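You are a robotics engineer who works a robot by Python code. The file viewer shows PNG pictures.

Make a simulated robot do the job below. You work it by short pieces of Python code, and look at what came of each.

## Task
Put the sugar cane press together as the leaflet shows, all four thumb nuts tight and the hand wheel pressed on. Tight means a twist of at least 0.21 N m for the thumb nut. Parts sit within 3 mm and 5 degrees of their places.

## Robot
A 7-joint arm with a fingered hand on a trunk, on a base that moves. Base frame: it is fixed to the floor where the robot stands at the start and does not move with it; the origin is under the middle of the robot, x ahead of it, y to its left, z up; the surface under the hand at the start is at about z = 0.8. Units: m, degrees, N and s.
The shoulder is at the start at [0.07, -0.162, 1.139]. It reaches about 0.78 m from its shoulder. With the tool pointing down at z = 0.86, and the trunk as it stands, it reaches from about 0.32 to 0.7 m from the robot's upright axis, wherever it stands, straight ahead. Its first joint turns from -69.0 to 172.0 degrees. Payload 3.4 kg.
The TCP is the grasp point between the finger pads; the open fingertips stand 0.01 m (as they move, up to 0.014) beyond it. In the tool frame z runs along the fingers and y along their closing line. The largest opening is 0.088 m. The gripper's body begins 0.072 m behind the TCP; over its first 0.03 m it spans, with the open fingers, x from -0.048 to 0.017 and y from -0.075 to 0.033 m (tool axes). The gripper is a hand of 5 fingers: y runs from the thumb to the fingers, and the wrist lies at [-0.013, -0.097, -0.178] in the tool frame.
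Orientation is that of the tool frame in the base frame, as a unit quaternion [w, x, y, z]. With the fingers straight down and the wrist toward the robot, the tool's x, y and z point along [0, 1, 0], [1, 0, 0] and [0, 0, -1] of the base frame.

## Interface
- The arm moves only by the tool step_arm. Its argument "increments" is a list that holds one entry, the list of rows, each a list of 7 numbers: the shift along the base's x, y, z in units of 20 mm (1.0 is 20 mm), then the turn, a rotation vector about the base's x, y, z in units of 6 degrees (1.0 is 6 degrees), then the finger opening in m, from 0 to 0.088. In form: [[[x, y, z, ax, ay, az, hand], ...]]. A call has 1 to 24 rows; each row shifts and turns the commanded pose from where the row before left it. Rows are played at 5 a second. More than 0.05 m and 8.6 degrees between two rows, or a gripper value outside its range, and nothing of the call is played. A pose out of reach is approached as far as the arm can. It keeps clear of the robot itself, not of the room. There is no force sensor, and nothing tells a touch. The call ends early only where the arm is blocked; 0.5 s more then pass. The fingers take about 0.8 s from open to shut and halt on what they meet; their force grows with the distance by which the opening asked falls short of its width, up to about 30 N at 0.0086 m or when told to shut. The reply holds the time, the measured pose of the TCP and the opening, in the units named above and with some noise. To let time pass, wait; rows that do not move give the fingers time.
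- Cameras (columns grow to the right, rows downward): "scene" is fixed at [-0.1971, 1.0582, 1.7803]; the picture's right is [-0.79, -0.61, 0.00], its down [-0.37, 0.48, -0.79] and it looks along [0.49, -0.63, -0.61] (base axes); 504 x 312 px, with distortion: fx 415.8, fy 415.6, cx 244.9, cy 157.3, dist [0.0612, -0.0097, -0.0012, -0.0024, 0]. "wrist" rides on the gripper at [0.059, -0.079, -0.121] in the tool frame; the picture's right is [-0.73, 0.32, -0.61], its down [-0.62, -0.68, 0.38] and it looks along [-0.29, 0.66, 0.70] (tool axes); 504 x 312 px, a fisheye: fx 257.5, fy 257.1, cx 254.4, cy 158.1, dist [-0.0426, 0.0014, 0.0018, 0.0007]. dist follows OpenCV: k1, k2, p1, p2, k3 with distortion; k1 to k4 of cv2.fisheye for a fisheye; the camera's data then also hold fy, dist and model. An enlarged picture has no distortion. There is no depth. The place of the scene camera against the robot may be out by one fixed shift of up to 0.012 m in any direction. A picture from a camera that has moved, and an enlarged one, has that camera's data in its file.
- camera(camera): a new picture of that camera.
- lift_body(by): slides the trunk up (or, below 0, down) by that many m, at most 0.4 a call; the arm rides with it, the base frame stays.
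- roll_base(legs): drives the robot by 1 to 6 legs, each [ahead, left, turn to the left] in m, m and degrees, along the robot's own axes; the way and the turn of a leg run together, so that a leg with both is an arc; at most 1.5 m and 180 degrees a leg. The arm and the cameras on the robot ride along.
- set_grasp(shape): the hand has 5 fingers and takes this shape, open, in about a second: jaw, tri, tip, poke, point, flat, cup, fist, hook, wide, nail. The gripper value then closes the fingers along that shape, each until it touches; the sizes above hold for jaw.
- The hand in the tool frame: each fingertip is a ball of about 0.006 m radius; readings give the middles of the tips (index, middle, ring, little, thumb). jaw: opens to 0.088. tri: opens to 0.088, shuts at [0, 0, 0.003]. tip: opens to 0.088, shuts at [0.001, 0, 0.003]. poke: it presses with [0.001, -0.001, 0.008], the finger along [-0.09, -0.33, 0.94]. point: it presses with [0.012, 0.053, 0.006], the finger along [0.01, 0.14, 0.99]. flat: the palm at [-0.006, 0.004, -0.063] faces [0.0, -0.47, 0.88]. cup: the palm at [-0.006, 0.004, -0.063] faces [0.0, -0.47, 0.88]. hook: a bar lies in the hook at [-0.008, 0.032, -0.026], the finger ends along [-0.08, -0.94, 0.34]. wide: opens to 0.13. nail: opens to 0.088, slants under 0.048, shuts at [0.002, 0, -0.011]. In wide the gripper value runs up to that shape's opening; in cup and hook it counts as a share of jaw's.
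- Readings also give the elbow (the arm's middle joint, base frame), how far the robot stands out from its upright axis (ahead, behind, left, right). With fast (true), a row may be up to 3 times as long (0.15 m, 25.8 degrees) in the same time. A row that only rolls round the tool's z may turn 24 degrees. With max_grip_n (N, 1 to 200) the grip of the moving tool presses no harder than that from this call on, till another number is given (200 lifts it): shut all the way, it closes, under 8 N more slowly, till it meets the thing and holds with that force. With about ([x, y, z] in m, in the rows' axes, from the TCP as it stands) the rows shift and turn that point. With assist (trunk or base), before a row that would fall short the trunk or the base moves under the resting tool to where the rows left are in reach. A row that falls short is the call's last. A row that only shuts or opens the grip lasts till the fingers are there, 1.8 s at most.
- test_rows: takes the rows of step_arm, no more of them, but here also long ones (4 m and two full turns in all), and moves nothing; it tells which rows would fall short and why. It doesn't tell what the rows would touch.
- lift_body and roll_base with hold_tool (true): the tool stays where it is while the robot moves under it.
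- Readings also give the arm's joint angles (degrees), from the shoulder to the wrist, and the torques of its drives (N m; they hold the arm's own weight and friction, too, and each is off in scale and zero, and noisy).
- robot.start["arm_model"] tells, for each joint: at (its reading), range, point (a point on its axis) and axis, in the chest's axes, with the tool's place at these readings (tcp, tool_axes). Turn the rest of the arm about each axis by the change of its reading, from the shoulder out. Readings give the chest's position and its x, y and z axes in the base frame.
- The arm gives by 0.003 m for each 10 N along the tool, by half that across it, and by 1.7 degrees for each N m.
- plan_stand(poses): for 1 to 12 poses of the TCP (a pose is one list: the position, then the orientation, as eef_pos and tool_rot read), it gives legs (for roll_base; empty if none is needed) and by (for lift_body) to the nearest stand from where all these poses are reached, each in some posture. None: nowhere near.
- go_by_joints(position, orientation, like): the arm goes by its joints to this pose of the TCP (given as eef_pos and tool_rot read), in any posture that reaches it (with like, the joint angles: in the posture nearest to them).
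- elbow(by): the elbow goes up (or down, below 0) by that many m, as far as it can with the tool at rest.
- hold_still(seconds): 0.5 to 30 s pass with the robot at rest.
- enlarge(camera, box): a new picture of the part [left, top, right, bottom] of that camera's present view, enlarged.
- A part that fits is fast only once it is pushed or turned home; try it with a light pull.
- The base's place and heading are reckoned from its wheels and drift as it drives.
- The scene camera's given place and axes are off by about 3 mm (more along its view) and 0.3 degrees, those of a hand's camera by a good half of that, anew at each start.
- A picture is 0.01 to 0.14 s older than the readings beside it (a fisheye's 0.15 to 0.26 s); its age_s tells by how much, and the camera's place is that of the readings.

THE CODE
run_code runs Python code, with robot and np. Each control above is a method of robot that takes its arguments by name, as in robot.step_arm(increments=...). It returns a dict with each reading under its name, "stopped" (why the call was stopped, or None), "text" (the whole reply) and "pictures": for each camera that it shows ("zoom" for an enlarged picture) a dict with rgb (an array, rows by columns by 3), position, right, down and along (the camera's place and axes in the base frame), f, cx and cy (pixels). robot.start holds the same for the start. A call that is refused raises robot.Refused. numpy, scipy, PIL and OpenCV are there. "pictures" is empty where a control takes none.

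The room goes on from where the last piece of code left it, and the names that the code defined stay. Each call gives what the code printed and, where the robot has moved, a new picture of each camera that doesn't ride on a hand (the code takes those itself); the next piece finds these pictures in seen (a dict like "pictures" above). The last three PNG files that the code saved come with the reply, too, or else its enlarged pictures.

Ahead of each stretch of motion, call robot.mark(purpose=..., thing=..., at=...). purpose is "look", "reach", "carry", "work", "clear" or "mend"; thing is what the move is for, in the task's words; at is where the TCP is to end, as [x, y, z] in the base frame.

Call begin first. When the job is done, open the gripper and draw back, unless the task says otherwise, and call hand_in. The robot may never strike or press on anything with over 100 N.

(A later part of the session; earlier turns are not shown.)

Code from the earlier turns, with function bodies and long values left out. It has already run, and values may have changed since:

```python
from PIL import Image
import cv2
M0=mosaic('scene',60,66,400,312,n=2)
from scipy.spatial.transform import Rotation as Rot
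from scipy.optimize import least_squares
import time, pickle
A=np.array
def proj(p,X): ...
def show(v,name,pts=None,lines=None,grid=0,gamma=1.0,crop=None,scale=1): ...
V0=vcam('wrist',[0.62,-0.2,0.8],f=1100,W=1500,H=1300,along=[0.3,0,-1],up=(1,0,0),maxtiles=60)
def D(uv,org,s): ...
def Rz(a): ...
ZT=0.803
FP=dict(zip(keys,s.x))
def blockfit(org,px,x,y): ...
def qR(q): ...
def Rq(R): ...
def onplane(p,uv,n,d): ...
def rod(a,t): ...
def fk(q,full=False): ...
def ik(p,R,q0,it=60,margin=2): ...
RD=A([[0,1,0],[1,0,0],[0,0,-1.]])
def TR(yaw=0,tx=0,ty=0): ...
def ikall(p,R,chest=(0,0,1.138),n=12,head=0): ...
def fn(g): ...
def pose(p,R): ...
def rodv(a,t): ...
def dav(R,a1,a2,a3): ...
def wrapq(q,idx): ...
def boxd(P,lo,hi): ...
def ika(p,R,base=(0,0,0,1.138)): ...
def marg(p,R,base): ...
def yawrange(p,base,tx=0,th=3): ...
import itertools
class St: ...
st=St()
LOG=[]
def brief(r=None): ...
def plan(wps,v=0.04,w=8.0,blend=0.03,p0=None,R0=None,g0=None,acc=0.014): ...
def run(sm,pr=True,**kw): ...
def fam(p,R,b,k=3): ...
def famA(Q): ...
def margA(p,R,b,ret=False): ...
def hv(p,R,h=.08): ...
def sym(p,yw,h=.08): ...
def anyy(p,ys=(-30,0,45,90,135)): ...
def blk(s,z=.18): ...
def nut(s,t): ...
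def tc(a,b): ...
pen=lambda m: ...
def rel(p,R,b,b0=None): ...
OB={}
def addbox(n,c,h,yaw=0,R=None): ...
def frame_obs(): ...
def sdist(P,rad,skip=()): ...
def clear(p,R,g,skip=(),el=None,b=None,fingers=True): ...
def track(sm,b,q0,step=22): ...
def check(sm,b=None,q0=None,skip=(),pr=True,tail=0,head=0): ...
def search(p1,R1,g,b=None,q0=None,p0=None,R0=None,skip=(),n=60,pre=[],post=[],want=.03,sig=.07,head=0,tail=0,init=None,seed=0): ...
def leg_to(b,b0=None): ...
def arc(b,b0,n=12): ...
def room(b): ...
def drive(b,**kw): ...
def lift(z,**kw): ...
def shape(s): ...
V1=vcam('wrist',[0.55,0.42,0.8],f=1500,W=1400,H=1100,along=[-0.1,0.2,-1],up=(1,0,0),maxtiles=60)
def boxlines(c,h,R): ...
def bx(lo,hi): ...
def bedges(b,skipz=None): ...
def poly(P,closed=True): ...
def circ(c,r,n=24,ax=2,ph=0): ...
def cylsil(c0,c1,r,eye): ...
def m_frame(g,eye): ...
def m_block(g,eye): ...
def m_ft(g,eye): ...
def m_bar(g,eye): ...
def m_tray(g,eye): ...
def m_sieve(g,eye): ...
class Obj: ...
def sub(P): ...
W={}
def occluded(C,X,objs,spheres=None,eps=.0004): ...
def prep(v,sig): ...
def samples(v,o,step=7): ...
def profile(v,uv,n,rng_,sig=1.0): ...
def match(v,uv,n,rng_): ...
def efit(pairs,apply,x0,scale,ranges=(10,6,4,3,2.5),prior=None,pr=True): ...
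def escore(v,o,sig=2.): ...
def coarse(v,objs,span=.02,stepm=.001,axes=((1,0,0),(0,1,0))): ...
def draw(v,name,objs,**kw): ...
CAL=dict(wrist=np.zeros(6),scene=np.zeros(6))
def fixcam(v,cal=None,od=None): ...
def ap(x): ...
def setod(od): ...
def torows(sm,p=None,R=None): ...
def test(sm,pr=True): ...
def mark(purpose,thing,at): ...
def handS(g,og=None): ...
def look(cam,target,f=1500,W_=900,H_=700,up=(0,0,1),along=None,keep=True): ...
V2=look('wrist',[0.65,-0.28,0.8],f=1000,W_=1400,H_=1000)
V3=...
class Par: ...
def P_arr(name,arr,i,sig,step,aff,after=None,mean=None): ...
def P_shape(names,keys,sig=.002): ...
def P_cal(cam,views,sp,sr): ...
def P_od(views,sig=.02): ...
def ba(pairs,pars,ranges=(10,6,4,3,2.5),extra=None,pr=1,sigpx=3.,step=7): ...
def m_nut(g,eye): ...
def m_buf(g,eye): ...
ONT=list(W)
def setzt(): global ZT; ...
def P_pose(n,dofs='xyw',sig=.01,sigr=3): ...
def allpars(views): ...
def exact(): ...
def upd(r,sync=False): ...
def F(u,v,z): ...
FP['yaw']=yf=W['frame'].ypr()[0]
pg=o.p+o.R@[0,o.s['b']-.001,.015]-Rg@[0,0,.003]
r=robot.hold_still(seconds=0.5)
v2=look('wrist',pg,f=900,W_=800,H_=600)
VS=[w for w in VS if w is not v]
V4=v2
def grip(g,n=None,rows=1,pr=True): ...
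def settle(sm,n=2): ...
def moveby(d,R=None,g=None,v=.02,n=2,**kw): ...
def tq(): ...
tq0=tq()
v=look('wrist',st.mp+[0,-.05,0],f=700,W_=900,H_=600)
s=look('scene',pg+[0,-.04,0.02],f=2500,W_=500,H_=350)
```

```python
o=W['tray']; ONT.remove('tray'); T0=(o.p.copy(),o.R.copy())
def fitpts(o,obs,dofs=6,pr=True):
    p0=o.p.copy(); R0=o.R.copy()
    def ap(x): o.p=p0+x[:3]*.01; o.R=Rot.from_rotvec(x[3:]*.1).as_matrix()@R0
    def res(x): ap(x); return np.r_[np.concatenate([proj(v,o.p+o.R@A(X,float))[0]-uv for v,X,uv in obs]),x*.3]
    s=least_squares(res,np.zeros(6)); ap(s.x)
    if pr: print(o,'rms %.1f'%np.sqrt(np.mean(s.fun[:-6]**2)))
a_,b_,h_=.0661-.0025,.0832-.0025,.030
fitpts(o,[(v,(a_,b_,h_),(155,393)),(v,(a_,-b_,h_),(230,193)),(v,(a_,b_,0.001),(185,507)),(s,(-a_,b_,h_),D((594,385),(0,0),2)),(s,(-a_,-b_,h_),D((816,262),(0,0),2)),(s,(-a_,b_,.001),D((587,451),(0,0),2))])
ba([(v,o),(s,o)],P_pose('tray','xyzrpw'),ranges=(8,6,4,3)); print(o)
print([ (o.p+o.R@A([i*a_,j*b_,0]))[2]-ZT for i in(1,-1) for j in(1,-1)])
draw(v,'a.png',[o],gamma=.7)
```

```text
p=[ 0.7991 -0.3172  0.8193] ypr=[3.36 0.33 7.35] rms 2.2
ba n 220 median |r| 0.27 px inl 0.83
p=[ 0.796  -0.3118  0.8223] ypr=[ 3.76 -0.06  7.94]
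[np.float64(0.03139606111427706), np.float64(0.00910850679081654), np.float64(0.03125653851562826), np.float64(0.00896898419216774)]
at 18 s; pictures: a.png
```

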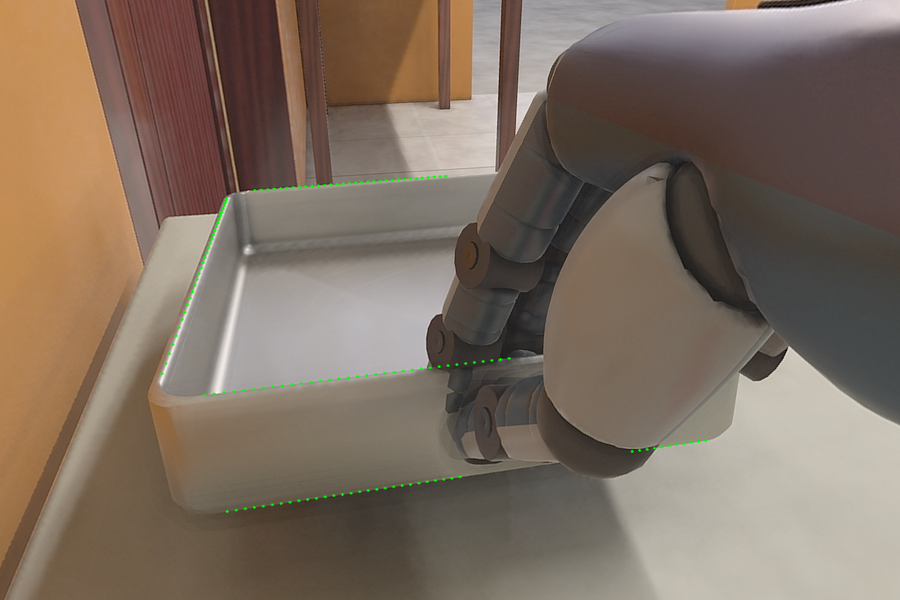

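```python
def hold(n,spheres=None):
    o=W[n]; st.hn=n; st.hp=(o.p-st.mp)@st.mR; st.hR=st.mR.T@o.R; OB.pop(n,None)
    if spheres is not None: st.hs=A(spheres,float)
    st.held=np.c_[st.hp+st.hs[:,:3]@st.hR.T,st.hs[:,3]]; print('in hand',st.hp*1000,Rot.from_matrix(st.hR).as_euler('xyz',degrees=True).round(1))
def carry_upd():
    if st.hn: o=W[st.hn]; o.p=st.mp+st.mR@st.hp; o.R=st.mR@st.hR
def tool_for(p,R): Rt=R@st.hR.T; return A(p)-Rt@st.hp,Rt
def boxS(a,b,z0,z1,r=.003,d=.02):
    xs=np.linspace(-a+r,a-r,max(2,int(2*a/d)+1)); ys=np.linspace(-b+r,b-r,max(2,int(2*b/d)+1))
    P=[(x,y) for x in xs for y in ys if x in(xs[0],xs[-1]) or y in(ys[0],ys[-1])]
    return [[x,y,z,r] for x,y in P for z in(z0+r,z1-r)]
hold('tray',boxS(.066,.083,0,.03))
Rt=Rz(yf+90)@Rot.from_euler('x',4,degrees=True).as_matrix()
pp,Rp=tool_for(F(0,0,.0123+.006),Rt); print(pp,Rp[:,2])
print([ (round(z,2),round(clear(pp+[0,0,z],Rp,0,skip=('fbase',))[0],3),clear(pp+[0,0,z],Rp,0,skip=('fbase',))[1:]) for z in np.arange(0,.26,.04)])
h=st.held; st.held=np.zeros((0,4)); print([ (round(z,2),round(clear(pp+[0,0,z],Rp,0,skip=('fbase',))[0],3),clear(pp+[0,0,z],Rp,0,skip=('fbase',))[1:]) for z in np.arange(0,.26,.04)]); st.held=h
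def stands(groups,xs,ys,hs,zs,cap=15,top=6,minroom=.04,w=None):
    out=[]; b0=A(st.base)
    for b in itertools.product(xs,ys,hs,zs):
        b=tuple(round(float(a),3) for a in b)
        if room(b)<minroom: continue
        ms=[]
        for opts in groups:
            best=-1
            for o in opts:
                m=99
                for p,R in o:
                    m=min(m,margA(p,R,b))
                    if m<=best or m<0: break
                best=max(best,m)
            ms.append(best)
            if len(ms)==1 and best<3: break
        if ms[0]<3: continue
        d=np.hypot(b[0]-b0[0],b[1]-b0[1])+abs(b[2]-b0[2])/200+abs(b[3]-b0[3])
        out.append((round(float(np.dot(np.minimum(ms,cap),w or np.ones(len(ms)))-d*10),1),b,[int(m) for m in ms]))
    out.sort(reverse=True)
    for o in out[:top]: print(o)
    return out
sv_=W['sieve']; ps=sv_.p+[0,0,.023]
G=[[[(pp+[0,0,z],Rp) for z in(0,.12,.24)]],[hv(ps,TR(-94)),hv(ps,TR(86))],[[(F(0,0,z),TR(yf)) for z in(.04,.16,.27)]]]
t=time.time(); out=stands(G,np.arange(-.3,.01,.05),np.arange(-.25,.3,.05),(-15,0,15,30,45),(1.22,1.3),w=[2,1,1],top=10); print(time.time()-t)
```

```text
in hand [-6.4288 63.534  53.2331] [-150.3  -17.9   -9.2]
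[0.303  0.0992 0.8438] [ 0.4004  0.3239 -0.8572]
[(np.float64(0.0), 0.005, ('armR', 31)), (np.float64(0.04), 0.009, ('sillL', 85)), (np.float64(0.08), 0.009, ('postRB', 43)), (np.float64(0.12), 0.009, ('postRB', 43)), (np.float64(0.16), 0.009, ('postRB', 43)), (np.float64(0.2), 0.013, ('postRB', 43)), (np.float64(0.24), 0.026, ('studRB', 43))]
[(np.float64(0.0), 0.005, ('armR', 31)), (np.float64(0.04), 0.011, ('armR', 15)), (np.float64(0.08), 0.023, ('postRF', 15)), (np.float64(0.12), 0.023, ('postRF', 15)), (np.float64(0.16), 0.032, ('postRF', 17)), (np.float64(0.2), 0.047, ('studRF', 17)), (np.float64(0.24), 0.072, ('studRF', 17))]
(18.8, (-0.25, 0.25, 0.0, 1.22), [5, -1, 27])
(18.2, (-0.25, 0.25, 0.0, 1.3), [5, -1, 16])
(17.4, (-0.3, 0.25, 0.0, 1.22), [6, -1, 11])
(16.0, (-0.25, 0.25, -15.0, 1.22), [4, -1, 14])
(14.9, (-0.2, -0.1, 15.0, 1.22), [3, -1, 20])
(13.8, (-0.2, 0.25, -15.0, 1.22), [3, -1, 29])
(13.6, (-0.2, 0.25, -15.0, 1.3), [3, -1, 20])
(13.6, (-0.25, -0.2, 45.0, 1.22), [3, -1, 13])
(13.6, (-0.25, -0.25, 30.0, 1.22), [10, -1, -1])
(12.6, (-0.3, -0.25, 45.0, 1.22), [10, -1, -1])
2.6515555381774902
at 18 s; pictures: none, as the robot has not moved
```

```python
def trayp(z,pitch,du=0,dv=0):
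    Rt=Rz(yf+90)@Rot.from_euler('x',pitch,degrees=True).as_matrix(); return tool_for(F(du,dv,.0123+z+.083*abs(np.sin(np.radians(pitch)))),Rt)
G=[[[trayp(0,6),trayp(.1,10),trayp(.22,15)]],[hv(ps,TR(-94)),hv(ps,TR(86))],[[(F(0,0,z),TR(yf)) for z in(.04,.16,.27)]]]
t=time.time(); out=stands(G,np.arange(-.35,.01,.05),np.arange(-.3,.5,.05),(-30,-15,0,15,30,45,60),(1.138,1.22,1.3,1.38),w=[3,1,1],top=12); print(time.time()-t)
for o_ in out[:3]: print([margA(*x,o_[1],True) for x in G[0][0]])
```

```text
(53.5, (-0.2, 0.4, 30.0, 1.138), [15, -1, 15])
(52.7, (-0.15, 0.35, -15.0, 1.22), [16, -1, 28])
(52.6, (-0.25, 0.35, 0.0, 1.22), [20, -1, 27])
(52.4, (-0.1, 0.45, -15.0, 1.22), [24, -1, 24])
(52.4, (-0.1, 0.35, -30.0, 1.22), [17, -1, 26])
(52.4, (-0.15, 0.4, -15.0, 1.22), [22, -1, 30])
(52.3, (-0.05, 0.4, -30.0, 1.22), [16, -1, 24])
(52.3, (-0.2, 0.35, -15.0, 1.22), [18, -1, 31])
(52.3, (-0.25, 0.4, 0.0, 1.22), [23, -1, 16])
(52.1, (-0.15, 0.45, -15.0, 1.22), [24, -1, 18])
(52.0, (-0.1, 0.4, -15.0, 1.138), [15, -1, 25])
(52.0, (-0.1, 0.4, -30.0, 1.22), [23, -1, 32])
11.09736704826355
[(np.float64(15.9), [106, 131, -130, 111, -141, 9, -125], [-0.09, -0.0, 1.07]), (np.float64(17.9), [60, 129, -93, 119, 20, -5, 101], [-0.06, -0.0, 1.22]), (np.float64(21.4), [95, 126, -71, 115, -89, 59, -148], [-0.06, -0.01, 1.14])]
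[(np.float64(16.1), [9, 38, -28, 104, -148, 32, -150], [-0.11, -0.01, 0.98]), (np.float64(22.6), [20, 44, -26, 119, -141, 55, -142], [-0.08, -0.05, 1.01]), (np.float64(21.6), [85, 63, -81, 122, -120, 51, -114], [-0.03, -0.12, 1.21])]
[(np.float64(20.7), [12, 43, -21, 91, -143, 27, -148], [-0.11, -0.01, 1.0]), (np.float64(26.6), [19, 49, -17, 105, -137, 49, -143], [-0.09, -0.04, 1.03]), (np.float64(36.2), [101, 71, -101, 108, -115, 42, -119], [-0.05, -0.09, 1.24])]
at 18 s; pictures: none, as the robot has not moved
```

```python
def ridecheck(p,R,g,el,b0,b1,skip=()):
    out=[]
    for b in arc(b1,b0,14):
        pp_,RR=rel(p,R,b0,b); e,_=rel(el,R,b0,b); out.append(clear(pp_,RR,g,skip,e,b)+(round(room(b),3),))
    return min(out),min(o[3] for o in out)
def planx(wA,b1,wB,skip=(),pr=True,dotest=True,blend=.08,head=0,tail=0):
    "arm path wA here, drive to b1, arm path wB there"
    b0=st.base; s1=plan(wA,blend=blend) if wA else []; p,R,g=s1[-1] if s1 else (st.p,st.R,st.g); p1,R1=rel(p,R,b0,b1)
    s2=plan(wB,p0=p1,R0=R1,g0=g,blend=blend); al=s1+[(*rel(a,b_,b1,b0),c) for a,b_,c in s2]
    m,qs,es=track(al,b0,st.q)
    if qs is None:
        if pr: print('no track',m)
        return m,-1,al
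    c1=[clear(*s1[i],skip,es[i],b0) for i in range(head,len(s1))]; c2=[clear(*s2[i],skip,rel(es[len(s1)+i],R,b0,b1)[0],b1) for i in range(len(s2)-tail)]
    cr=ridecheck(p,R,g,es[len(s1)-1] if s1 else st.el,b0,b1,skip)
    if pr: print('rows',len(s1),len(s2),'margin %.1f'%m,'after drive',p1.round(2),'clear',[(round(c[0],3),)+c[1:3] for c in ([min(c1)] if c1 else [])+[cr[0],min(c2)]],'room',cr[1],'end q',qs[-1].round().astype(int))
    if dotest: test(al)
    return m,min([c[0] for c in c1+c2]+[cr[0][0]]),al
for b1 in [(-.2,.4,30,1.216),(-.22,.38,20,1.216),(-.24,.36,10,1.216),(-.25,.35,0,1.216),(-.2,.42,10,1.216)]:
    print(b1,[int(margA(*x,b1)) for x in G[0][0]])
    for pm,Rm in [([.68,-.1,1.08],TR(-45,-20,15)),([.66,-.06,1.1],TR(-20,-20,15))]:
        planx([(st.p+[-.01,0,.05],None,0),(pm,Rm,0)],b1,[(*trayp(.26,12),0),(*trayp(.1,8),0),(*trayp(0,5),0)],head=1,tail=12)
```

```text
(-0.2, 0.4, 30, 1.216) [2, 20, 17]
no track -3.5
no track -3.5
(-0.22, 0.38, 20, 1.216) [-1, 16, 26]
no track -3.6
no track -3.6
(-0.24, 0.36, 10, 1.216) [-1, 12, 30]
no track -3.7
no track -3.8000000000000003
(-0.25, 0.35, 0, 1.216) [20, 26, 36]
no track -3.9000000000000004
no track -4.0
(-0.2, 0.42, 10, 1.216) [-1, 13, 30]
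no track -3.7
no track -3.7
at 18 s; pictures: none, as the robot has not moved
```

```python
b1=(-.25,.35,0,1.216)
m,c,al=planx([(st.p+[-.01,0,.05],None,0),([.68,-.1,1.08],TR(-45,-20,15),0)],b1,[(*trayp(.26,12),0),(*trayp(.1,8),0),(*trayp(0,5),0)],pr=False,dotest=False)
for i,(p,R,g) in enumerate(al):
    if i%2==0 and i<30: print(i,p.round(2),int(marg(p,R,st.base)),margA(p,R,st.base,True))
test(al)
```

```text
0 [ 0.79 -0.23  0.86] 34 (np.float64(13.7), [71, 78, -126, 64, -131, 67, -21], [0.54, -0.11, 1.17])
2 [ 0.77 -0.22  0.92] 40 (np.float64(2.0), [34, 90, -74, 82, -142, 79, -27], [0.51, -0.15, 1.2])
4 [ 0.74 -0.18  0.97] 34 (np.float64(3.5), [16, 106, -60, 107, -144, 78, -23], [0.49, -0.16, 1.28])
6 [ 0.71 -0.14  1.03] 18 (np.float64(11.4), [8, 123, -57, 126, -147, 70, -19], [0.46, -0.14, 1.36])
8 [ 0.68 -0.1   1.07] 8 (np.float64(8.3), [11, 134, -57, 136, -150, 63, -20], [0.43, -0.13, 1.41])
10 [ 0.68 -0.09  1.08] 6 (np.float64(6.3), [6, 139, -56, 138, -153, 59, -16], [0.43, -0.1, 1.43])
12 [ 0.69 -0.03  1.09] 3 (np.float64(3.8), [7, 137, -50, 140, -154, 57, -22], [0.43, -0.11, 1.43])
14 [0.7  0.04 1.1 ] 3 (np.float64(3.6), [6, 135, -40, 140, -155, 52, -29], [0.44, -0.1, 1.43])
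16 [0.7  0.12 1.1 ] 7 (np.float64(7.1), [5, 128, -28, 137, -151, 47, -45], [0.46, -0.12, 1.4])
18 [0.71 0.19 1.11] 14 (np.float64(14.1), [7, 94, -4, 130, -133, 61, -91], [0.51, -0.15, 1.24])
20 [0.72 0.26 1.12] 24 (np.float64(24.7), [121, 79, -118, 119, -124, 49, -104], [0.54, -0.11, 1.25])
22 [0.72 0.31 1.09] 32 (np.float64(32.6), [68, 73, -62, 111, -120, 48, -123], [0.56, -0.08, 1.19])
24 [0.72 0.31 1.02] 33 (np.float64(31.6), [34, 62, -32, 110, -132, 49, -130], [0.55, -0.06, 1.1])
26 [0.72 0.31 0.95] 38 (np.float64(24.6), [17, 49, -16, 105, -139, 46, -143], [0.5, -0.05, 1.02])
28 [0.72 0.31 0.88] 47 (np.float64(21.1), [11, 42, -16, 96, -142, 34, -151], [0.48, -0.04, 0.99])
test(31 rows): every row is in reach
at 18 s; pictures: scene
```

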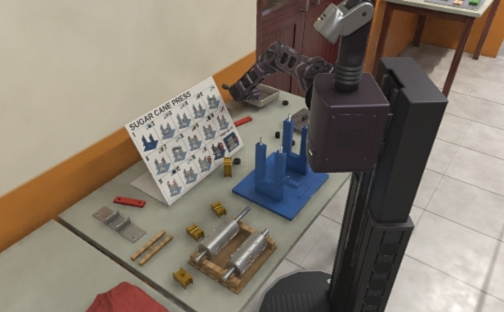

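```python
def RV(v): return Rot.from_rotvec(v,degrees=True).as_matrix()
def optim(sc,x0,sig,n=150,seed=0,tmax=100):
    rg=np.random.default_rng(seed); x=A(x0,float); s=sc(x); t=time.time()
    for i in range(n):
        y=x+rg.normal(size=len(x))*sig*(1-i/n*.75)*(rg.random(len(x))<.45); u=sc(y)
        if u>s: x,s=y,u
        if time.time()-t>tmax: break
    return x,s
b1=(-.25,.35,0,1.216)
def mk(x): return [(st.p+[-.01,0,.03],None,0),(x[:3],TR(x[3],-22,x[4]),0)],b1,[(x[5:8],TR(x[8],-20,x[9]),0),(*trayp(.26,12),0),(*trayp(.2,10),0)]
def sc(x):
    m,c,al=planx(*mk(x),pr=False,dotest=False,head=1,tail=5); return min(m,12)+min(c-.04,0)*400-len(al)*.3
x,s_=optim(sc,[.74,-.2,.92,-60,22,.22,-.15,1.05,-50,20],A([.03,.03,.02,10,5,.04,.04,.03,12,5]),n=250); print(x,s_)
planx(*mk(x),head=1,tail=5);
```

```text
[  0.7551  -0.2565   0.9372 -60.5844  13.2779   0.176   -0.1705   1.1725 -60.0421  21.9195] -0.9024259057789443
rows 7 21 margin 9.0 after drive [-0.04 -0.36  0.94] clear [(0.036, 'table', 77), (0.067, 'wheel', 87), (0.053, 'studRB', 69)] room 0.076 end q [  59   71  -58  111 -128   45 -121]
test(28 rows): every row is in reach
at 18 s; pictures: scene
```

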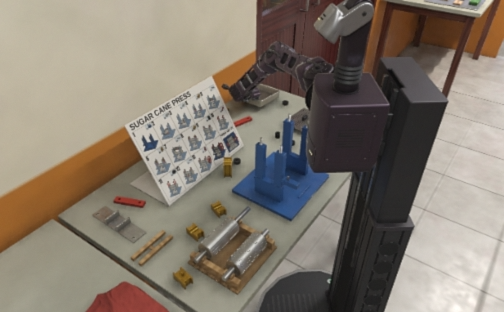

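```python
def mk(x): return [(st.p+[-.01,0,.03],None,0),(x[:3],TR(x[3],-22,x[4]),0)],(x[10],x[11],x[12],st.base[3]),[(x[5:8],TR(x[8],-20,x[9]),0),(*trayp(.25,14),0),(*trayp(.1,8),0),(*trayp(0,5),0)]
def sc(x):
    w=mk(x)
    if room(w[1])<.04: return -999
    m,c,al=planx(*w,pr=False,dotest=False,head=1,tail=10); p1,_=rel(x[:3],RD,st.base,w[1])
    L=np.linalg.norm(x[:3]-st.p)+np.linalg.norm(p1-x[:3])+np.linalg.norm(x[5:8]-p1)+np.linalg.norm(x[5:8]-w[2][1][0])
    return min(m,10)*1.5+min(c-.035,0)*400-len(al)*.2-L*15 if c>-1 else m*10-100
res_=[]
for x0 in ([.75,-.25,.94,-55,14,.25,-.15,1.13,-30,20,-.22,.4,20],[.72,-.12,.96,-30,14,.33,-.15,1.13,-10,20,-.28,-.2,40],[.75,-.22,.95,-45,14,.2,-.15,1.15,-40,20,-.26,.36,5]):
    x,s_=optim(sc,x0,A([.03,.03,.02,10,5,.04,.04,.03,12,5,.03,.04,6]),n=300,tmax=50); print(x.round(2),s_); res_.append(x)
    planx(*mk(x),head=1,tail=10)
```

```text
[  0.76  -0.27   0.92 -64.49   3.56   0.26  -0.09   1.2  -18.29  24.95  -0.23   0.3   13.72] -11.148160313296048
rows 7 25 margin 11.2 after drive [ 0.15 -0.35  0.92] clear [(0.036, 'table', 77), (0.039, 'wheel', 85), (0.05, 'wheel', 83)] room 0.073 end q [ -12   32   10  105 -148   34 -155]
test(32 rows): every row is in reach
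[  0.76  -0.12   0.96 -42.33   3.17   0.31  -0.19   1.15 -24.17  20.29  -0.29  -0.12  51.17] -114.0
no track -1.4
[  0.74  -0.26   1.02 -60.49  19.89   0.16  -0.08   1.16 -57.6   35.4   -0.25   0.42   9.13] -11.441614157670928
rows 7 23 margin 9.7 after drive [ 0.06 -0.24  1.02] clear [(0.041, 'table', 39), (0.105, 'wall', 78), (0.043, 'studRB', 61)] room 0.077 end q [  -2   64  -21   85 -134    6 -139]
test(30 rows): every row is in reach
at 18 s; pictures: scene
```

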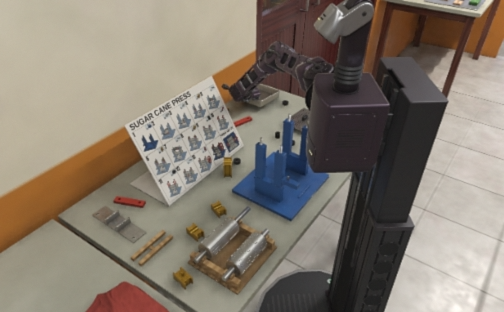

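```python
x=res_[0].copy(); x[2]=.94; x[4]=8; w=mk(x); m,c,al=planx(*w,head=1,tail=10)
if m>4 and c>.03:
    mark('carry','tray',pp); run(plan(w[0],blend=.08)); drive(w[1]); r=robot.hold_still(seconds=.5); upd(r); carry_upd()
    v=look('wrist',W['tray'].p,f=700,W_=900,H_=600); draw(v,'a.png',list(W.values()),gamma=.7)
    s=look('scene',W['tray'].p,f=2000,W_=600,H_=450); draw(s,'b.png',list(W.values()),scale=1.5)
```

```text
no track -3.9000000000000004
at 18 s; pictures: none, as the robot has not moved
```

```python
x=res_[0].copy(); w=mk(x); m,c,al=planx(*w,head=1,tail=10)
if m>4 and c>.03:
    mark('carry','tray',pp); run(plan(w[0],blend=.08)); drive(w[1]); r=robot.hold_still(seconds=.5); upd(r); carry_upd()
    v=look('wrist',W['tray'].p,f=700,W_=900,H_=600); draw(v,'a.png',list(W.values()),gamma=.7)
    s=look('scene',W['tray'].p,f=2000,W_=600,H_=450); draw(s,'b.png',list(W.values()),scale=1.5)
```

```text
rows 7 25 margin 11.2 after drive [ 0.15 -0.35  0.92] clear [(0.036, 'table', 77), (0.039, 'wheel', 85), (0.05, 'wheel', 83)] room 0.073 end q [ -12   32   10  105 -148   34 -155]
test(32 rows): every row is in reach
t 20.8 p [ 0.7657 -0.2674  0.9227] dp [0.9 0.3 1.2] dr [ 0.3  0.1 -0.1] w 0.0 q [  81   99 -119   82 -150   67  -56] el [ 0.48 -0.17  1.21] base [ 0.135  0.149 39.976  1.217] 
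t 23.9 p [ 0.1243 -0.3536  0.922 ] dp [0. 0. 0.] dr [0. 0. 0.] w 0.0 q [  81   99 -119   82 -150   67  -55] el [-0.09 -0.14  1.21] base [-0.248  0.305 12.876  1.216]
at 24 s; pictures: scene, a.png, b.png
```

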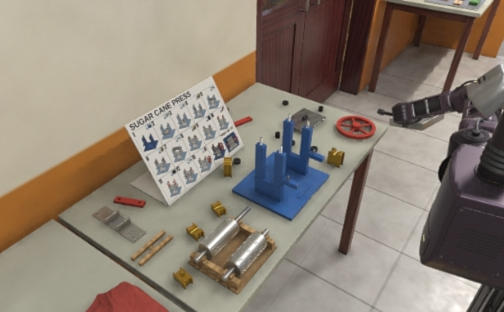

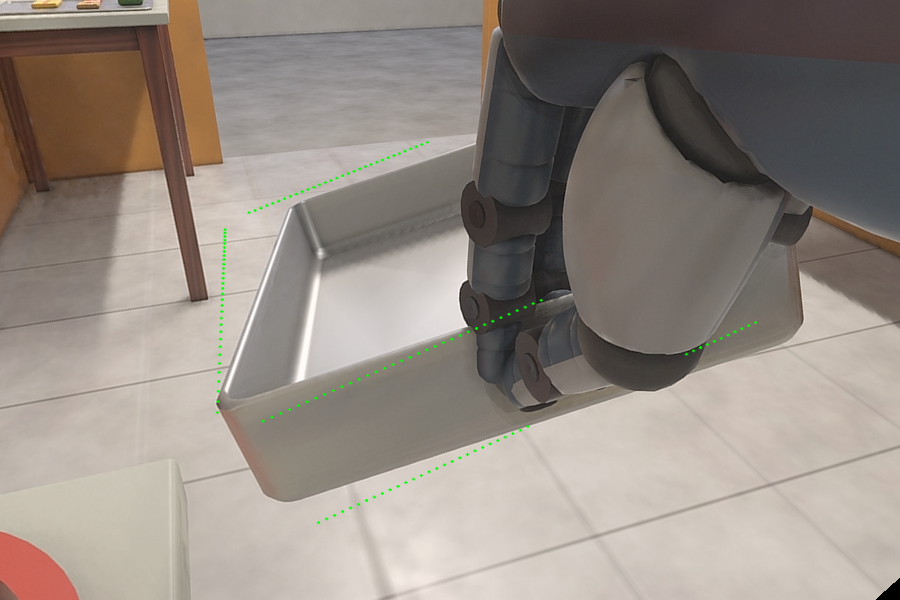

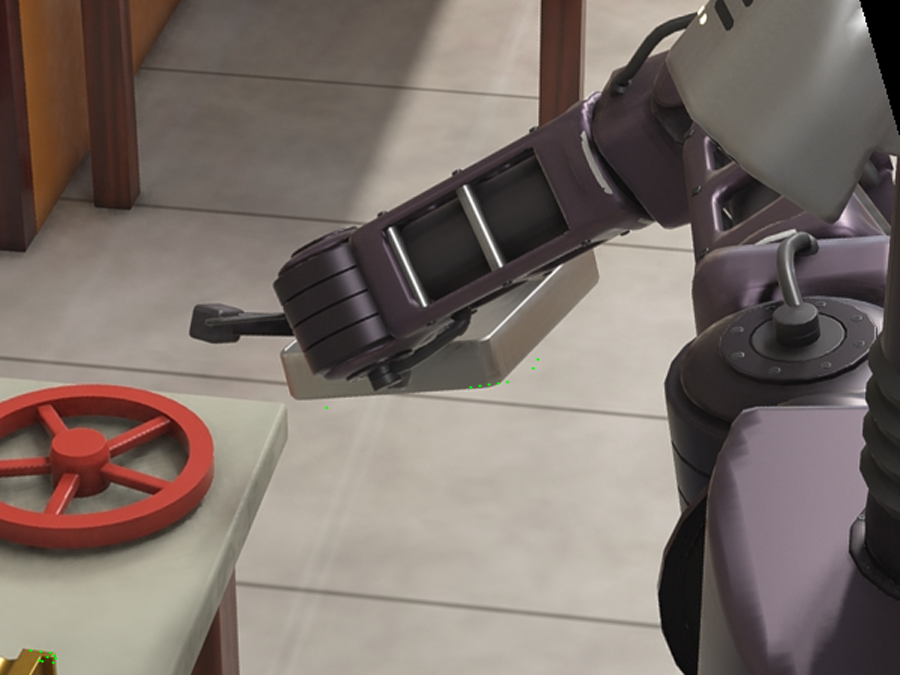

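```python
o=W['tray']; print(o, st.r['fingertips'])
fitpts(o,[(v,(a_,b_,h_),(219,402)),(v,(a_,-b_,h_),(294,203)),(v,(a_,b_,0.001),(277,499)),(v,(-a_,b_,0.001),(801,335))])
ba([(v,o)],P_pose('tray','xyzrpw'),ranges=(8,6,4,3)); print(o); hold('tray')
print('TCP in tray',(st.mp+st.mR@[0,0,.003]-o.p)@o.R)
draw(v,'a.png',[o],gamma=.7)
```

```text
p=[ 0.1173 -0.4319  0.8962] ypr=[-0.01 16.25  6.55] [[0.0062, 0.0013, 0.002], [-0.0085, 0.003, 0.002], [-0.0208, -0.0037, -0.0545], [-0.0311, -0.0052, -0.0595], [0.0016, -0.0055, 0.0007]]
p=[ 0.1059 -0.4285  0.8974] ypr=[-10.26  16.14   5.75] rms 1.7
ba n 114 median |r| 0.22 px inl 0.96
p=[ 0.1041 -0.4302  0.8964] ypr=[-10.44  16.58   5.82]
in hand [-19.5866  62.6608  51.6513] [-151.4  -22.2    0.5]
TCP in tray [-0.0007  0.0802  0.0158]
at 24 s; pictures: a.png
```

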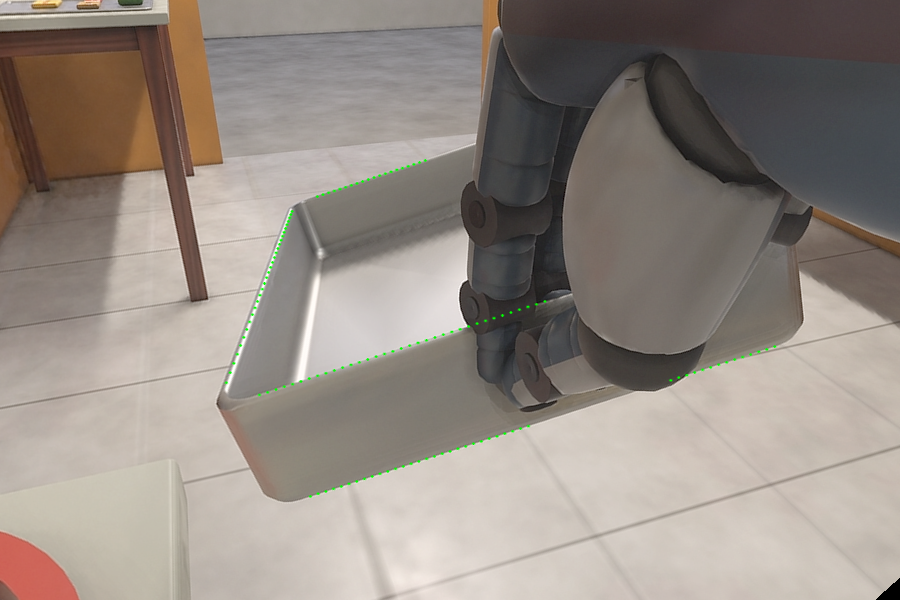

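```python
def tipsin(o): return ((st.mp+A(st.r['fingertips'])@st.mR.T-o.p)@o.R*1000).round(1)
print(tipsin(o)[[0,1,4]]); 
for l in LOG[-5:]: print(l['time_s'],[l['fingertips'][i] for i in(0,1,4)])
v=look('wrist',st.mp,f=1500,W_=600,H_=500,keep=False); show(v,'a.png',gamma=.6,scale=1.5,pts=(st.mp+A(st.r['fingertips'])@st.mR.T)[[0,1,4]])
```

```text
[[ 4.7 80.6 19.3]
 [-8.9 76.4 15.3]
 [-0.1 86.3 15.5]]
16.8 [[0.0076, 0.0036, 0.004], [-0.008, 0.0046, 0.0016], [0.0002, -0.0048, 0.0004]]
18.2 [[0.0076, 0.0036, 0.004], [-0.0077, 0.0054, 0.002], [0.0002, -0.0048, 0.0004]]
20.8 [[0.0075, 0.0011, 0.0025], [-0.0074, 0.0061, 0.0029], [-0.0011, -0.0036, 0.0009]]
23.9 [[0.0062, 0.0013, 0.002], [-0.0085, 0.003, 0.002], [0.0016, -0.0055, 0.0007]]
24.4 [[0.0062, 0.0013, 0.002], [-0.0085, 0.003, 0.002], [0.0016, -0.0055, 0.0007]]
at 24 s; pictures: a.png
```

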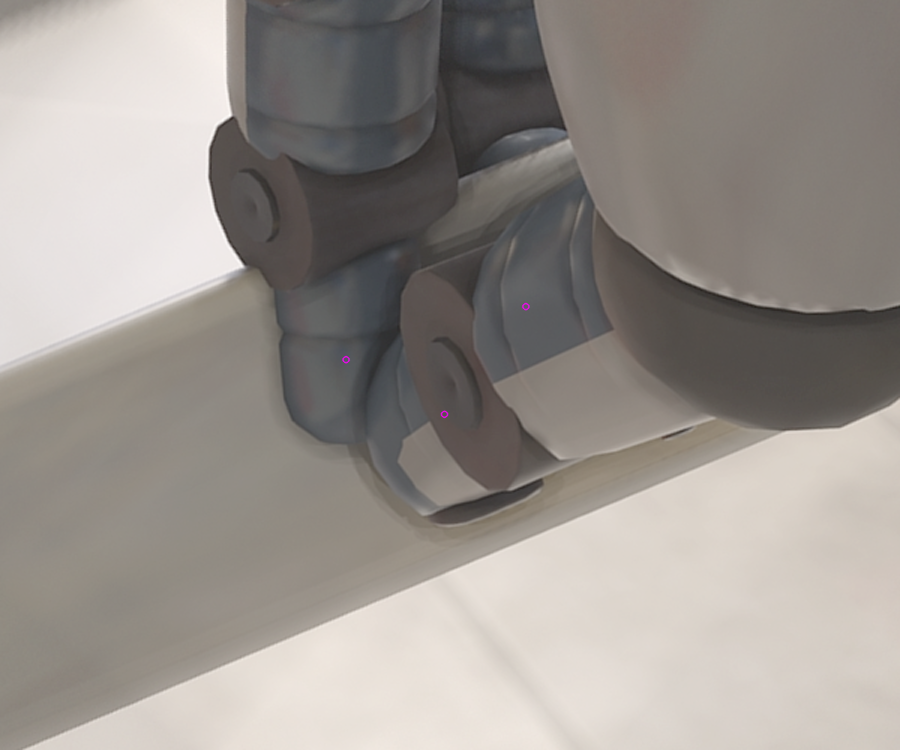

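```python
for z,pt in((0,5),(.1,8),(.25,14)): print(margA(*trayp(z,pt),st.base,True),clear(*trayp(z,pt),0,skip=('fbase',)))
def trayR(yaw,roll,pitch): return Rz(yaw)@Rot.from_euler('yx',[roll,pitch],degrees=True).as_matrix()@st.hR.T
def mk(x): return [(x[:3],trayR(x[3],x[4],x[5]),0),(*trayp(.26,x[6],x[7]),0)]
def sc(x):
    sm=plan(mk(x),blend=.12); sm2=plan([(*trayp(.1,8),0),(*trayp(0,5),0)],p0=sm[-1][0],R0=sm[-1][1])
    m,c=check(sm+sm2,pr=False,tail=len(sm2)); return min(m,12)+min(c-.045,0)*400-len(sm)*.4-abs(x[4])*.1-abs(x[5]-8)*.05-abs(x[6]-8)*.1
x,s_=optim(sc,[.2,-.12,1.12,45,8,8,12,0],A([.03,.03,.03,10,4,4,4,.005]),n=200); print(x,s_)
sm=plan(mk(x),blend=.12,v=.03,w=6,acc=.006); check(sm); test(sm+plan([(*trayp(.1,8),0),(*trayp(0,5),0)],p0=sm[-1][0],R0=sm[-1][1]))
```

```text
None (-0.0016368534076942678, 'armR', 32)
(np.float64(3.7), [8, 81, -31, 111, -160, 19, -96], [-0.05, -0.12, 1.16]) (0.009000000000000119, 'postRB', 44)
(np.float64(29.2), [20, 84, -8, 115, -107, 50, -134], [-0.04, -0.12, 1.19]) (0.04049900552659449, 'studLB', 79)
[ 0.29   -0.1197  1.1781 65.0033  0.0213  9.1119  8.0891  0.0296] 4.733365604668502
rows 25 margin 12.2 end q [ -14  110    0  112 -126   14 -101] clear [(0.049, 'studRB', 45, 23), (0.049, 'studLB', 83, 24), (0.049, 'studRB', 45, 22)]
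test(35 rows): every row is in reach
at 24 s; pictures: scene
```

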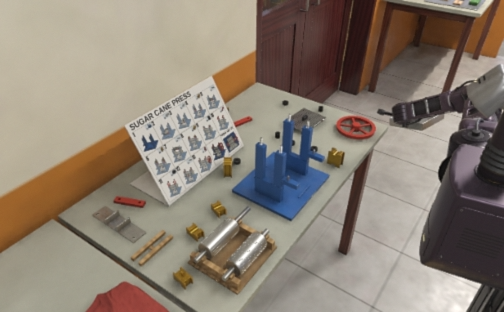

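```python
mark('carry','tray',pp); run(settle(sm)); carry_upd(); print(st.r['fingertips'])
v=look('wrist',F(0,0.02,.2),f=700,W_=1000,H_=800); draw(v,'a.png',list(W.values()),gamma=.7)
s=look('scene',F(-.03,0,.2),f=2000,W_=650,H_=600); draw(s,'b.png',list(W.values()),scale=1.5)
```

```text
t 30.5 p [0.334  0.1018 1.1156] dp [-0.2  2.5  0.1] dr [ 0.2 -0.  -0.2] w 0.0 q [  78   87  -74  113 -114   36 -128] el [-0.02 -0.13  1.21] base [-0.248  0.306 12.876  1.216] 
[[0.0071, 0.0028, 0.0038], [-0.0075, 0.0029, 0.0006], [-0.0208, -0.0037, -0.0545], [-0.0311, -0.0052, -0.0595], [0.0, -0.0049, 0.0009]]
at 31 s; pictures: scene, a.png, b.png
```

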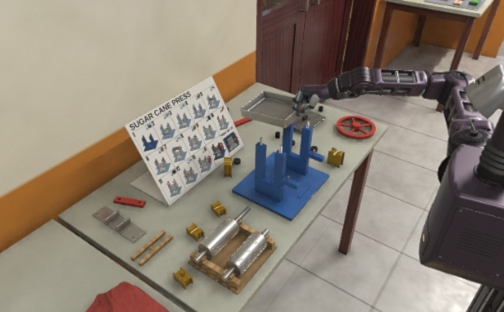

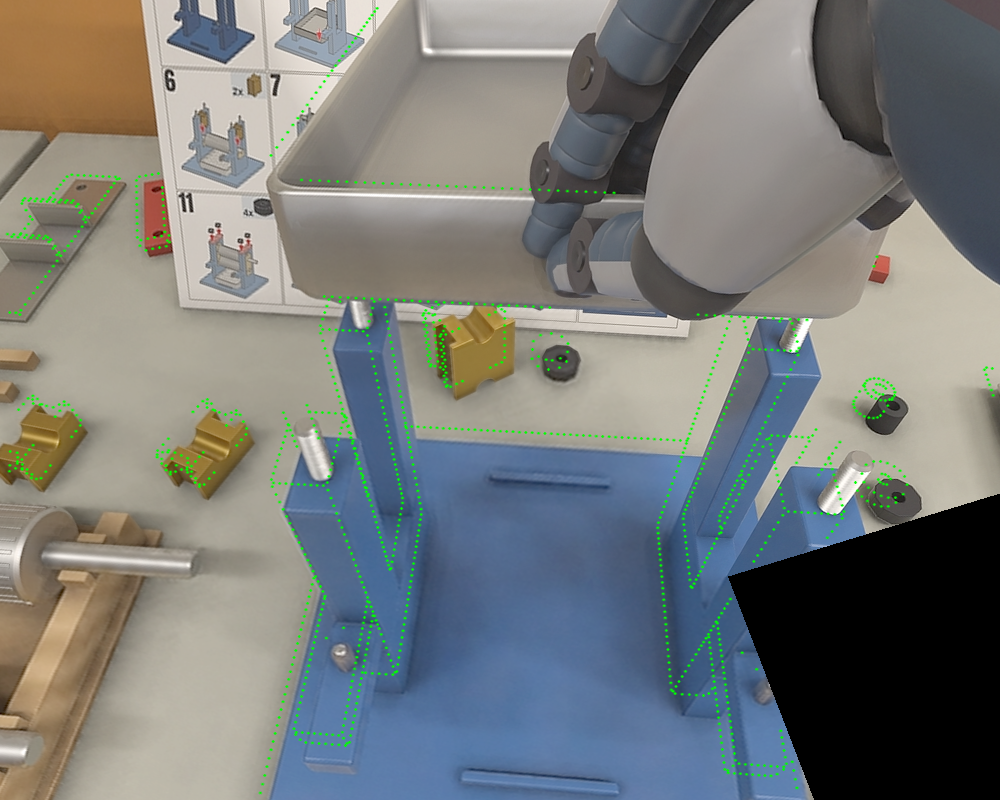

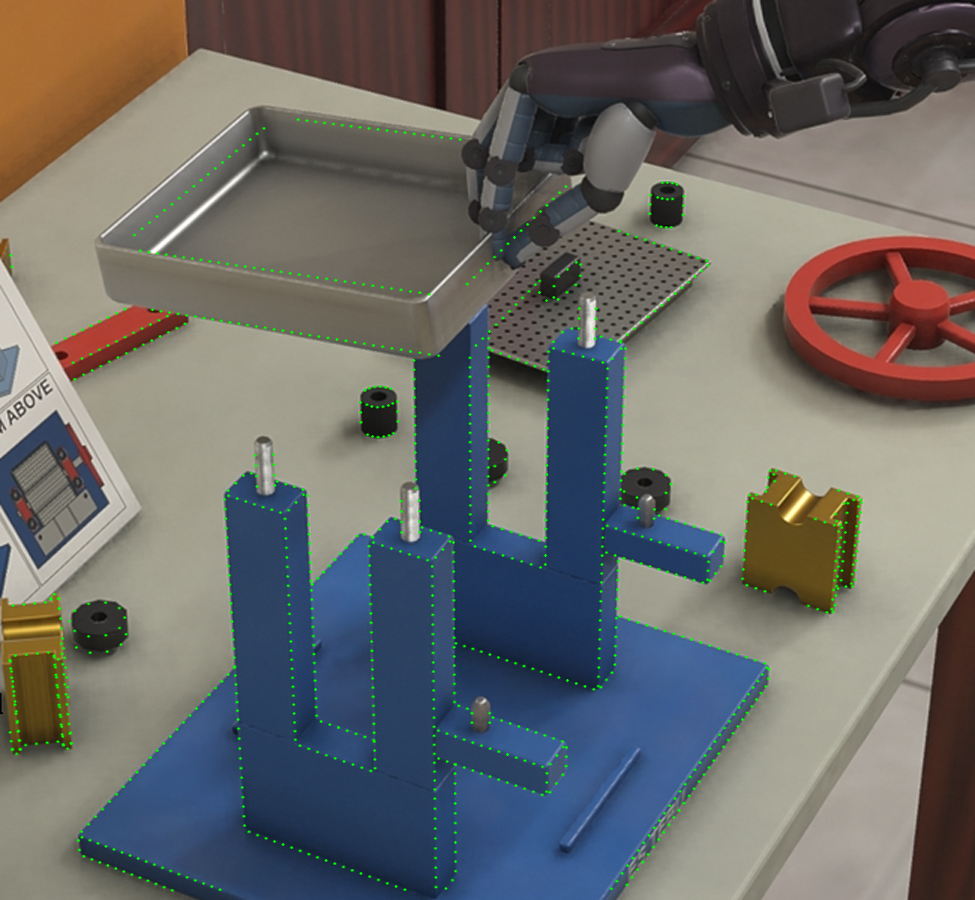

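```python
def reloc(v,names=None,span=.025,pr=True,co=True):
    objs=[W[n] for n in (names or [n for n in W if n!=getattr(st,'hn',None)])]; od0=st.od.copy()
    vs=[w for w in VS if w.get('cam')=='wrist' and w.get('stand')==st.stand and w is not v]+[v]; v['stand']=st.stand
    v['od']=od0.copy()
    if co:
        d=coarse(v,objs,span); v['od'][:2]-=d[:2]
    fixcam(v); pars=P_od([v]); ba([(v,o) for o in objs],pars,ranges=(12,8,5,3,3) if co else (6,4,3,3),pr=pr)
    old=st.mp.copy(); setod(v['od'].copy())
    for w in vs:
        w['od']=v['od']; fixcam(w)
    Sx=handS(st.r['gripper_width'])[:36]; v['hand']=np.c_[st.mp+Sx[:,:3]@st.mR.T,Sx[:,3]+.003]; v['tool']=(st.mp.copy(),st.mR.copy())
    carry_upd()
    if pr: print('reloc shift mm',((st.mp-old)*1000).round(1),'deg',round(st.od[2]-od0[2],2))
st.stand=2; 
for w in (V1,V2,V3,V4): w['stand']=1
V0['stand']=0
reloc(v); V5=v
def rotsearch(vs,o,piv,axes,rng_=12,stp=2):
    p0,R0=o.p.copy(),o.R.copy(); best=(-1,)
    for a in itertools.product(*[np.arange(-rng_,rng_+.1,stp)]*len(axes)):
        M=RV(sum(A(ax)*t for ax,t in zip(axes,a))); o.R=M@R0; o.p=piv+M@(p0-piv); sc=0
        for v in vs:
            idx,ts,uv,n=samples(v,o,12)
            if len(idx): sc+=np.minimum(profile(v,uv,n,3)[1].max(1),8).mean()
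        if sc>best[0]: best=(sc,a,o.p,o.R)
    o.p,o.R=best[2:]; print('turned',best[1])
def trayfit(v,s):
    o=W['tray']; rotsearch([v,s],o,st.mp,[o.R[:,2],o.R[:,0]],10,2.5)
    ba([(v,o),(s,o)],P_pose('tray','xyzrpw',.003,3),ranges=(8,6,4,3)); hold('tray')
    Rf=W['frame'].R; print('tray in frame',(o.p-W['frame'].p)@Rf*1000,Rot.from_matrix(Rz(-90)@Rf.T@o.R).as_euler('ZYX',degrees=True).round(1),tipsin(o)[[0,1,4]].tolist())
trayfit(v,s)
draw(v,'a.png',list(W.values()),gamma=.7)
```

```text
ba n 960 median |r| 0.97 px inl 0.71
reloc shift mm [10.6  6.4  0. ] deg 0.47
turned (np.float64(2.5), np.float64(-2.5))
ba n 175 median |r| 0.63 px inl 0.83
in hand [-16.1245  65.8307  50.5806] [-154.5  -21.7   -0.7]
tray in frame [ 42.49    11.7303 287.3491] [ 1.4 -0.2  4.5] [[4.9, 79.2, 20.2], [-9.8, 78.2, 18.0], [-2.6, 86.2, 17.0]]
at 31 s; pictures: a.png
```

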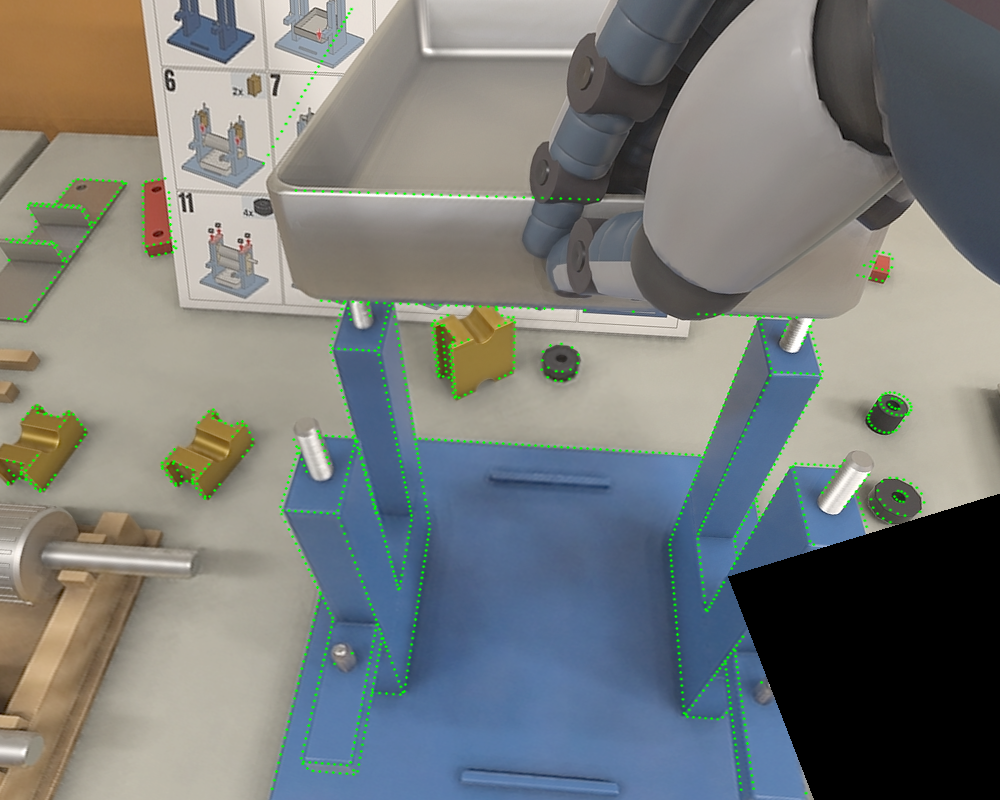

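```python
def P_view(v,sp=.002,sr=.2):
    "a free nudge of one view"
    v.setdefault('nudge',np.zeros(6)); return [P_arr('n%d'%i,v['nudge'],i,sp if i<3 else np.radians(sr),1e-5,lambda w,q:w is v,lambda:fixcam(v),0.) for i in range(6)]
_fix=fixcam
def fixcam(v,cal=None,od=None):
    c=CAL[v.get('cam','scene')]+v.get('nudge',0); return _fix(v,c,od)
o=W['tray']; Tn=(o.p.copy(),o.R.copy())
tr0=Obj(m_tray,o.s,T0[0],R=T0[1]); W['tray0']=tr0; ONT.append('tray0')
stat=[n for n in W if n not in('tray','tray0')]
views=[M0,V0,V1,V2,V3,V4,V5]
pairs=[(w,W[n]) for w in views for n in stat]+[(w,tr0) for w in(M0,V0,V2,V3,V4)]
pars=allpars(views)+P_od([V1,V2,V3,V4])+P_od([V5])+P_view(V2,.004,.5)+P_view(V3,.004,.5)+P_view(V1,.001,.1)+sum([P_view(w,.0002,.03) for w in(V0,V4,V5)],[])
dat,rr,off=ba(pairs,pars,ranges=(12,8,6,4,3,3),pr=1); print(CAL['wrist']*1000,CAL['scene']*1000,ZT,{k:round(a*1000,1) for k,a in W['frame'].s.items()},W['frame'],V2['nudge']*1000,V3['nudge']*1000,V1['nudge']*1000)
for k,w in enumerate(views): 
    e=np.concatenate([rr[off[i]:off[i+1]] for i,d in enumerate(dat) if d[0] is w]); print(k,len(e),np.median(np.abs(e)).round(2),np.mean(np.abs(e)<1.5).round(2))
W.pop('tray0'); ONT.remove('tray0'); setod(V5['od'].copy()); fixcam(s); FP['yaw']=yf=W['frame'].ypr()[0]; frame_obs(); carry_upd()
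fitpts(o,[(v,(a_,b_,h_),(273,184)),(v,(a_,b_,0.002),(300,294)),(v,(-a_,b_,0.002),(856,314)),(s,(a_,b_,h_),D((421,303),(0,0),1.5)),(s,(a_,-b_,h_),D((97,243),(0,0),1.5)),(s,(-a_,-b_,h_),D((255,107),(0,0),1.5)),(s,(a_,b_,.002),D((428,356),(0,0),1.5))])
def trayfit(v,s,rs=True):
    o=W['tray']
    if rs: rotsearch([v,s],o,st.mp,[o.R[:,2],o.R[:,0]],10,2.5)
    ba([(v,o),(s,o)],P_pose('tray','xyzrpw',.003,3),ranges=(8,6,4,3)); hold('tray')
    Rf=W['frame'].R; print('tray in frame',(o.p-W['frame'].p)@Rf*1000,Rot.from_matrix(Rz(-90)@Rf.T@o.R).as_euler('ZYX',degrees=True).round(1),tipsin(o)[[0,1,4]].tolist())
trayfit(v,s,False)
draw(v,'a.png',list(W.values()),gamma=.7,crop=[200,0,1000,800])
```

```text
ba n 5304 median |r| 0.33 px inl 0.93
[-1.5091  1.1307 -1.599  -0.4937  1.4379  0.0779] [ 0.7992 -0.3097 -4.0002 -1.3416 -1.8178 -2.7308] 0.799709293669564 {'bu': np.float64(119.7), 'bv': np.float64(135.0), 'bt': np.float64(12.7), 'sv': np.float64(85.4), 'pw': np.float64(9.6), 'ui': np.float64(21.0), 'uo': np.float64(51.7), 'sill': np.float64(78.8), 'top': np.float64(210.0), 'stud': 235.6, 'su': np.float64(36.2), 'au': np.float64(108.2), 'aw': np.float64(9.7), 'az': np.float64(116.9), 'at': np.float64(16.2), 'pu': np.float64(70.0), 'pz': 132.5, 'rf': 90.0, 'rb': 90.6, 'rl': 38.9, 'rz': 17.1, 'sr': np.float64(3.9), 'pr': np.float64(3.9)} p=[0.3829 0.103  0.7997] ypr=[2.35 0.   0.  ] [-0.3161  0.9315  1.8839  0.8272  1.1252  1.7246] [-3.2087  2.501   1.056   8.5642  8.42    0.3689] [-0.1752  0.6462 -0.0879 -0.9531 -1.1872  0.8846]
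0 1909 0.33 0.94
1 1021 0.34 0.94
2 749 0.31 0.92
3 288 0.18 0.96
4 212 0.32 1.0
5 82 0.39 0.74
6 1043 0.4 0.91
p=[0.4205 0.1106 1.0875] ypr=[91.31  2.59  7.56] rms 2.9
ba n 223 median |r| 0.18 px inl 0.87
in hand [-22.11    62.5505  49.504 ] [-152.4  -25.     1.1]
tray in frame [ 38.3834   6.2404 287.377 ] [-1.2  2.2  7.3] [[6.1, 78.1, 19.3], [-8.4, 76.3, 16.6], [-1.6, 84.6, 15.4]]
at 31 s; pictures: a.png
```

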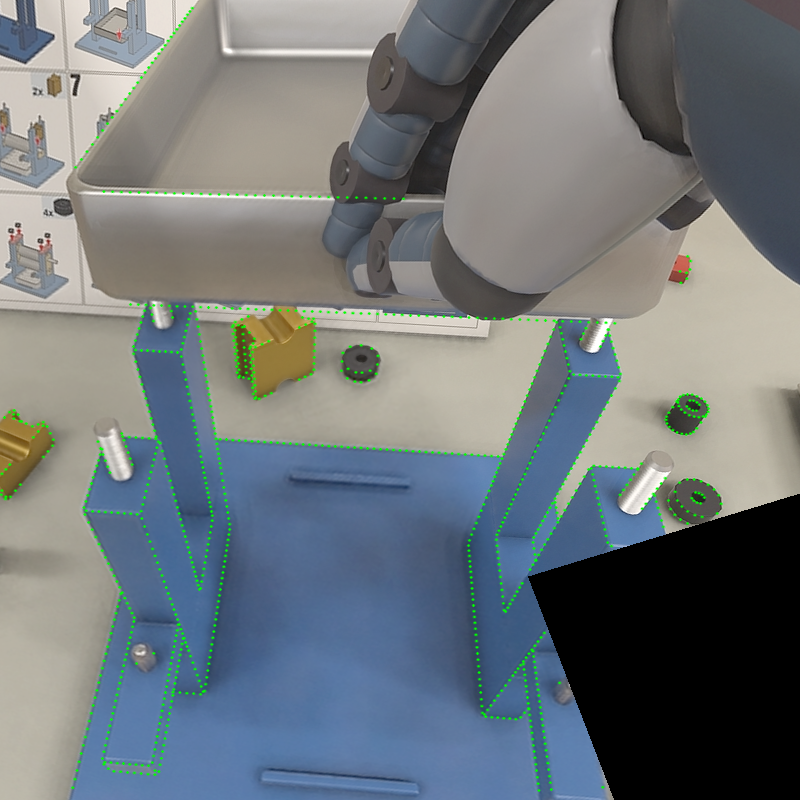

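```python
def showS(v,name,tool=None,g=None,scale=2,crop=None,gamma=.7):
    p,R=tool or (st.mp,st.mR); Sx=handS(st.r['gripper_width'] if g is None else g); P=p+Sx[:,:3]@R.T; im=show(v,None,scale=scale,crop=crop,gamma=gamma); o0=A(crop[:2]) if crop else 0
    for X,r in zip(P,Sx[:,3]):
        uv=(proj(v,X)[0]-o0+.5)*scale; cv2.circle(im,tuple(np.int32(uv*16)),int(r*v['f']/((X-v['position'])@v['along'])*scale*16),(0,255,0),1,cv2.LINE_AA,4)
    Image.fromarray(im).save(name)
s2=look('scene',st.mp+st.mR@[0,-.04,-.08],f=2500,W_=560,H_=330,keep=False); showS(s2,'a.png')
def trayp(z,pitch,du=0,dv=0,roll=0,yw=0):
    Rt=Rz(yf+90+yw)@Rot.from_euler('yx',[roll,pitch],degrees=True).as_matrix(); return tool_for(F(du,dv,.0125+z+.083*abs(np.sin(np.radians(pitch)))+.066*abs(np.sin(np.radians(roll)))),Rt)
h=st.held; st.held=np.zeros((0,4))
for roll in(-8,0,8):
    for pitch in(0,6):
        print(roll,pitch,[(round(c[0]*1000),c[1],c[2]) for z in (0,.02,.04,.07,.1,.14,.18) for c in [clear(*trayp(z,pitch,roll=roll),0,skip=('fbase',))]],margA(*trayp(0,pitch,roll=roll),st.base))
st.held=h
```

```text
-8 0 [(2, 'armR', 31), (-11, 'armR', 31), (-7, 'armR', 31), (8, 'pinR', 15), (12, 'postRF', 15), (14, 'postRF', 15), (29, 'postRF', 17)] -1
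-8 6 [(-12, 'armR', 32), (-8, 'armR', 31), (2, 'pinR', 15), (7, 'postRF', 15), (7, 'postRF', 15), (16, 'postRF', 16), (32, 'studRF', 17)] -1
0 0 [(6, 'armR', 32), (-2, 'armR', 32), (-1, 'armR', 32), (14, 'pinR', 15), (16, 'postRF', 15), (17, 'postRF', 15), (30, 'postRF', 17)] -1
0 6 [(-6, 'armR', 32), (-4, 'armR', 32), (9, 'pinR', 31), (10, 'postRF', 15), (10, 'postRF', 15), (20, 'postRF', 16), (35, 'studRF', 17)] -1
8 0 [(6, 'armR', 32), (7, 'armR', 32), (18, 'armR', 32), (22, 'postRF', 15), (22, 'postRF', 15), (28, 'postRF', 16), (41, 'studRF', 17)] -1
8 6 [(5, 'armR', 32), (16, 'pinR', 31), (17, 'postRF', 15), (17, 'postRF', 15), (17, 'postRF', 15), (29, 'postRF', 17), (43, 'studRF', 17)] -1
at 31 s; pictures: a.png
```

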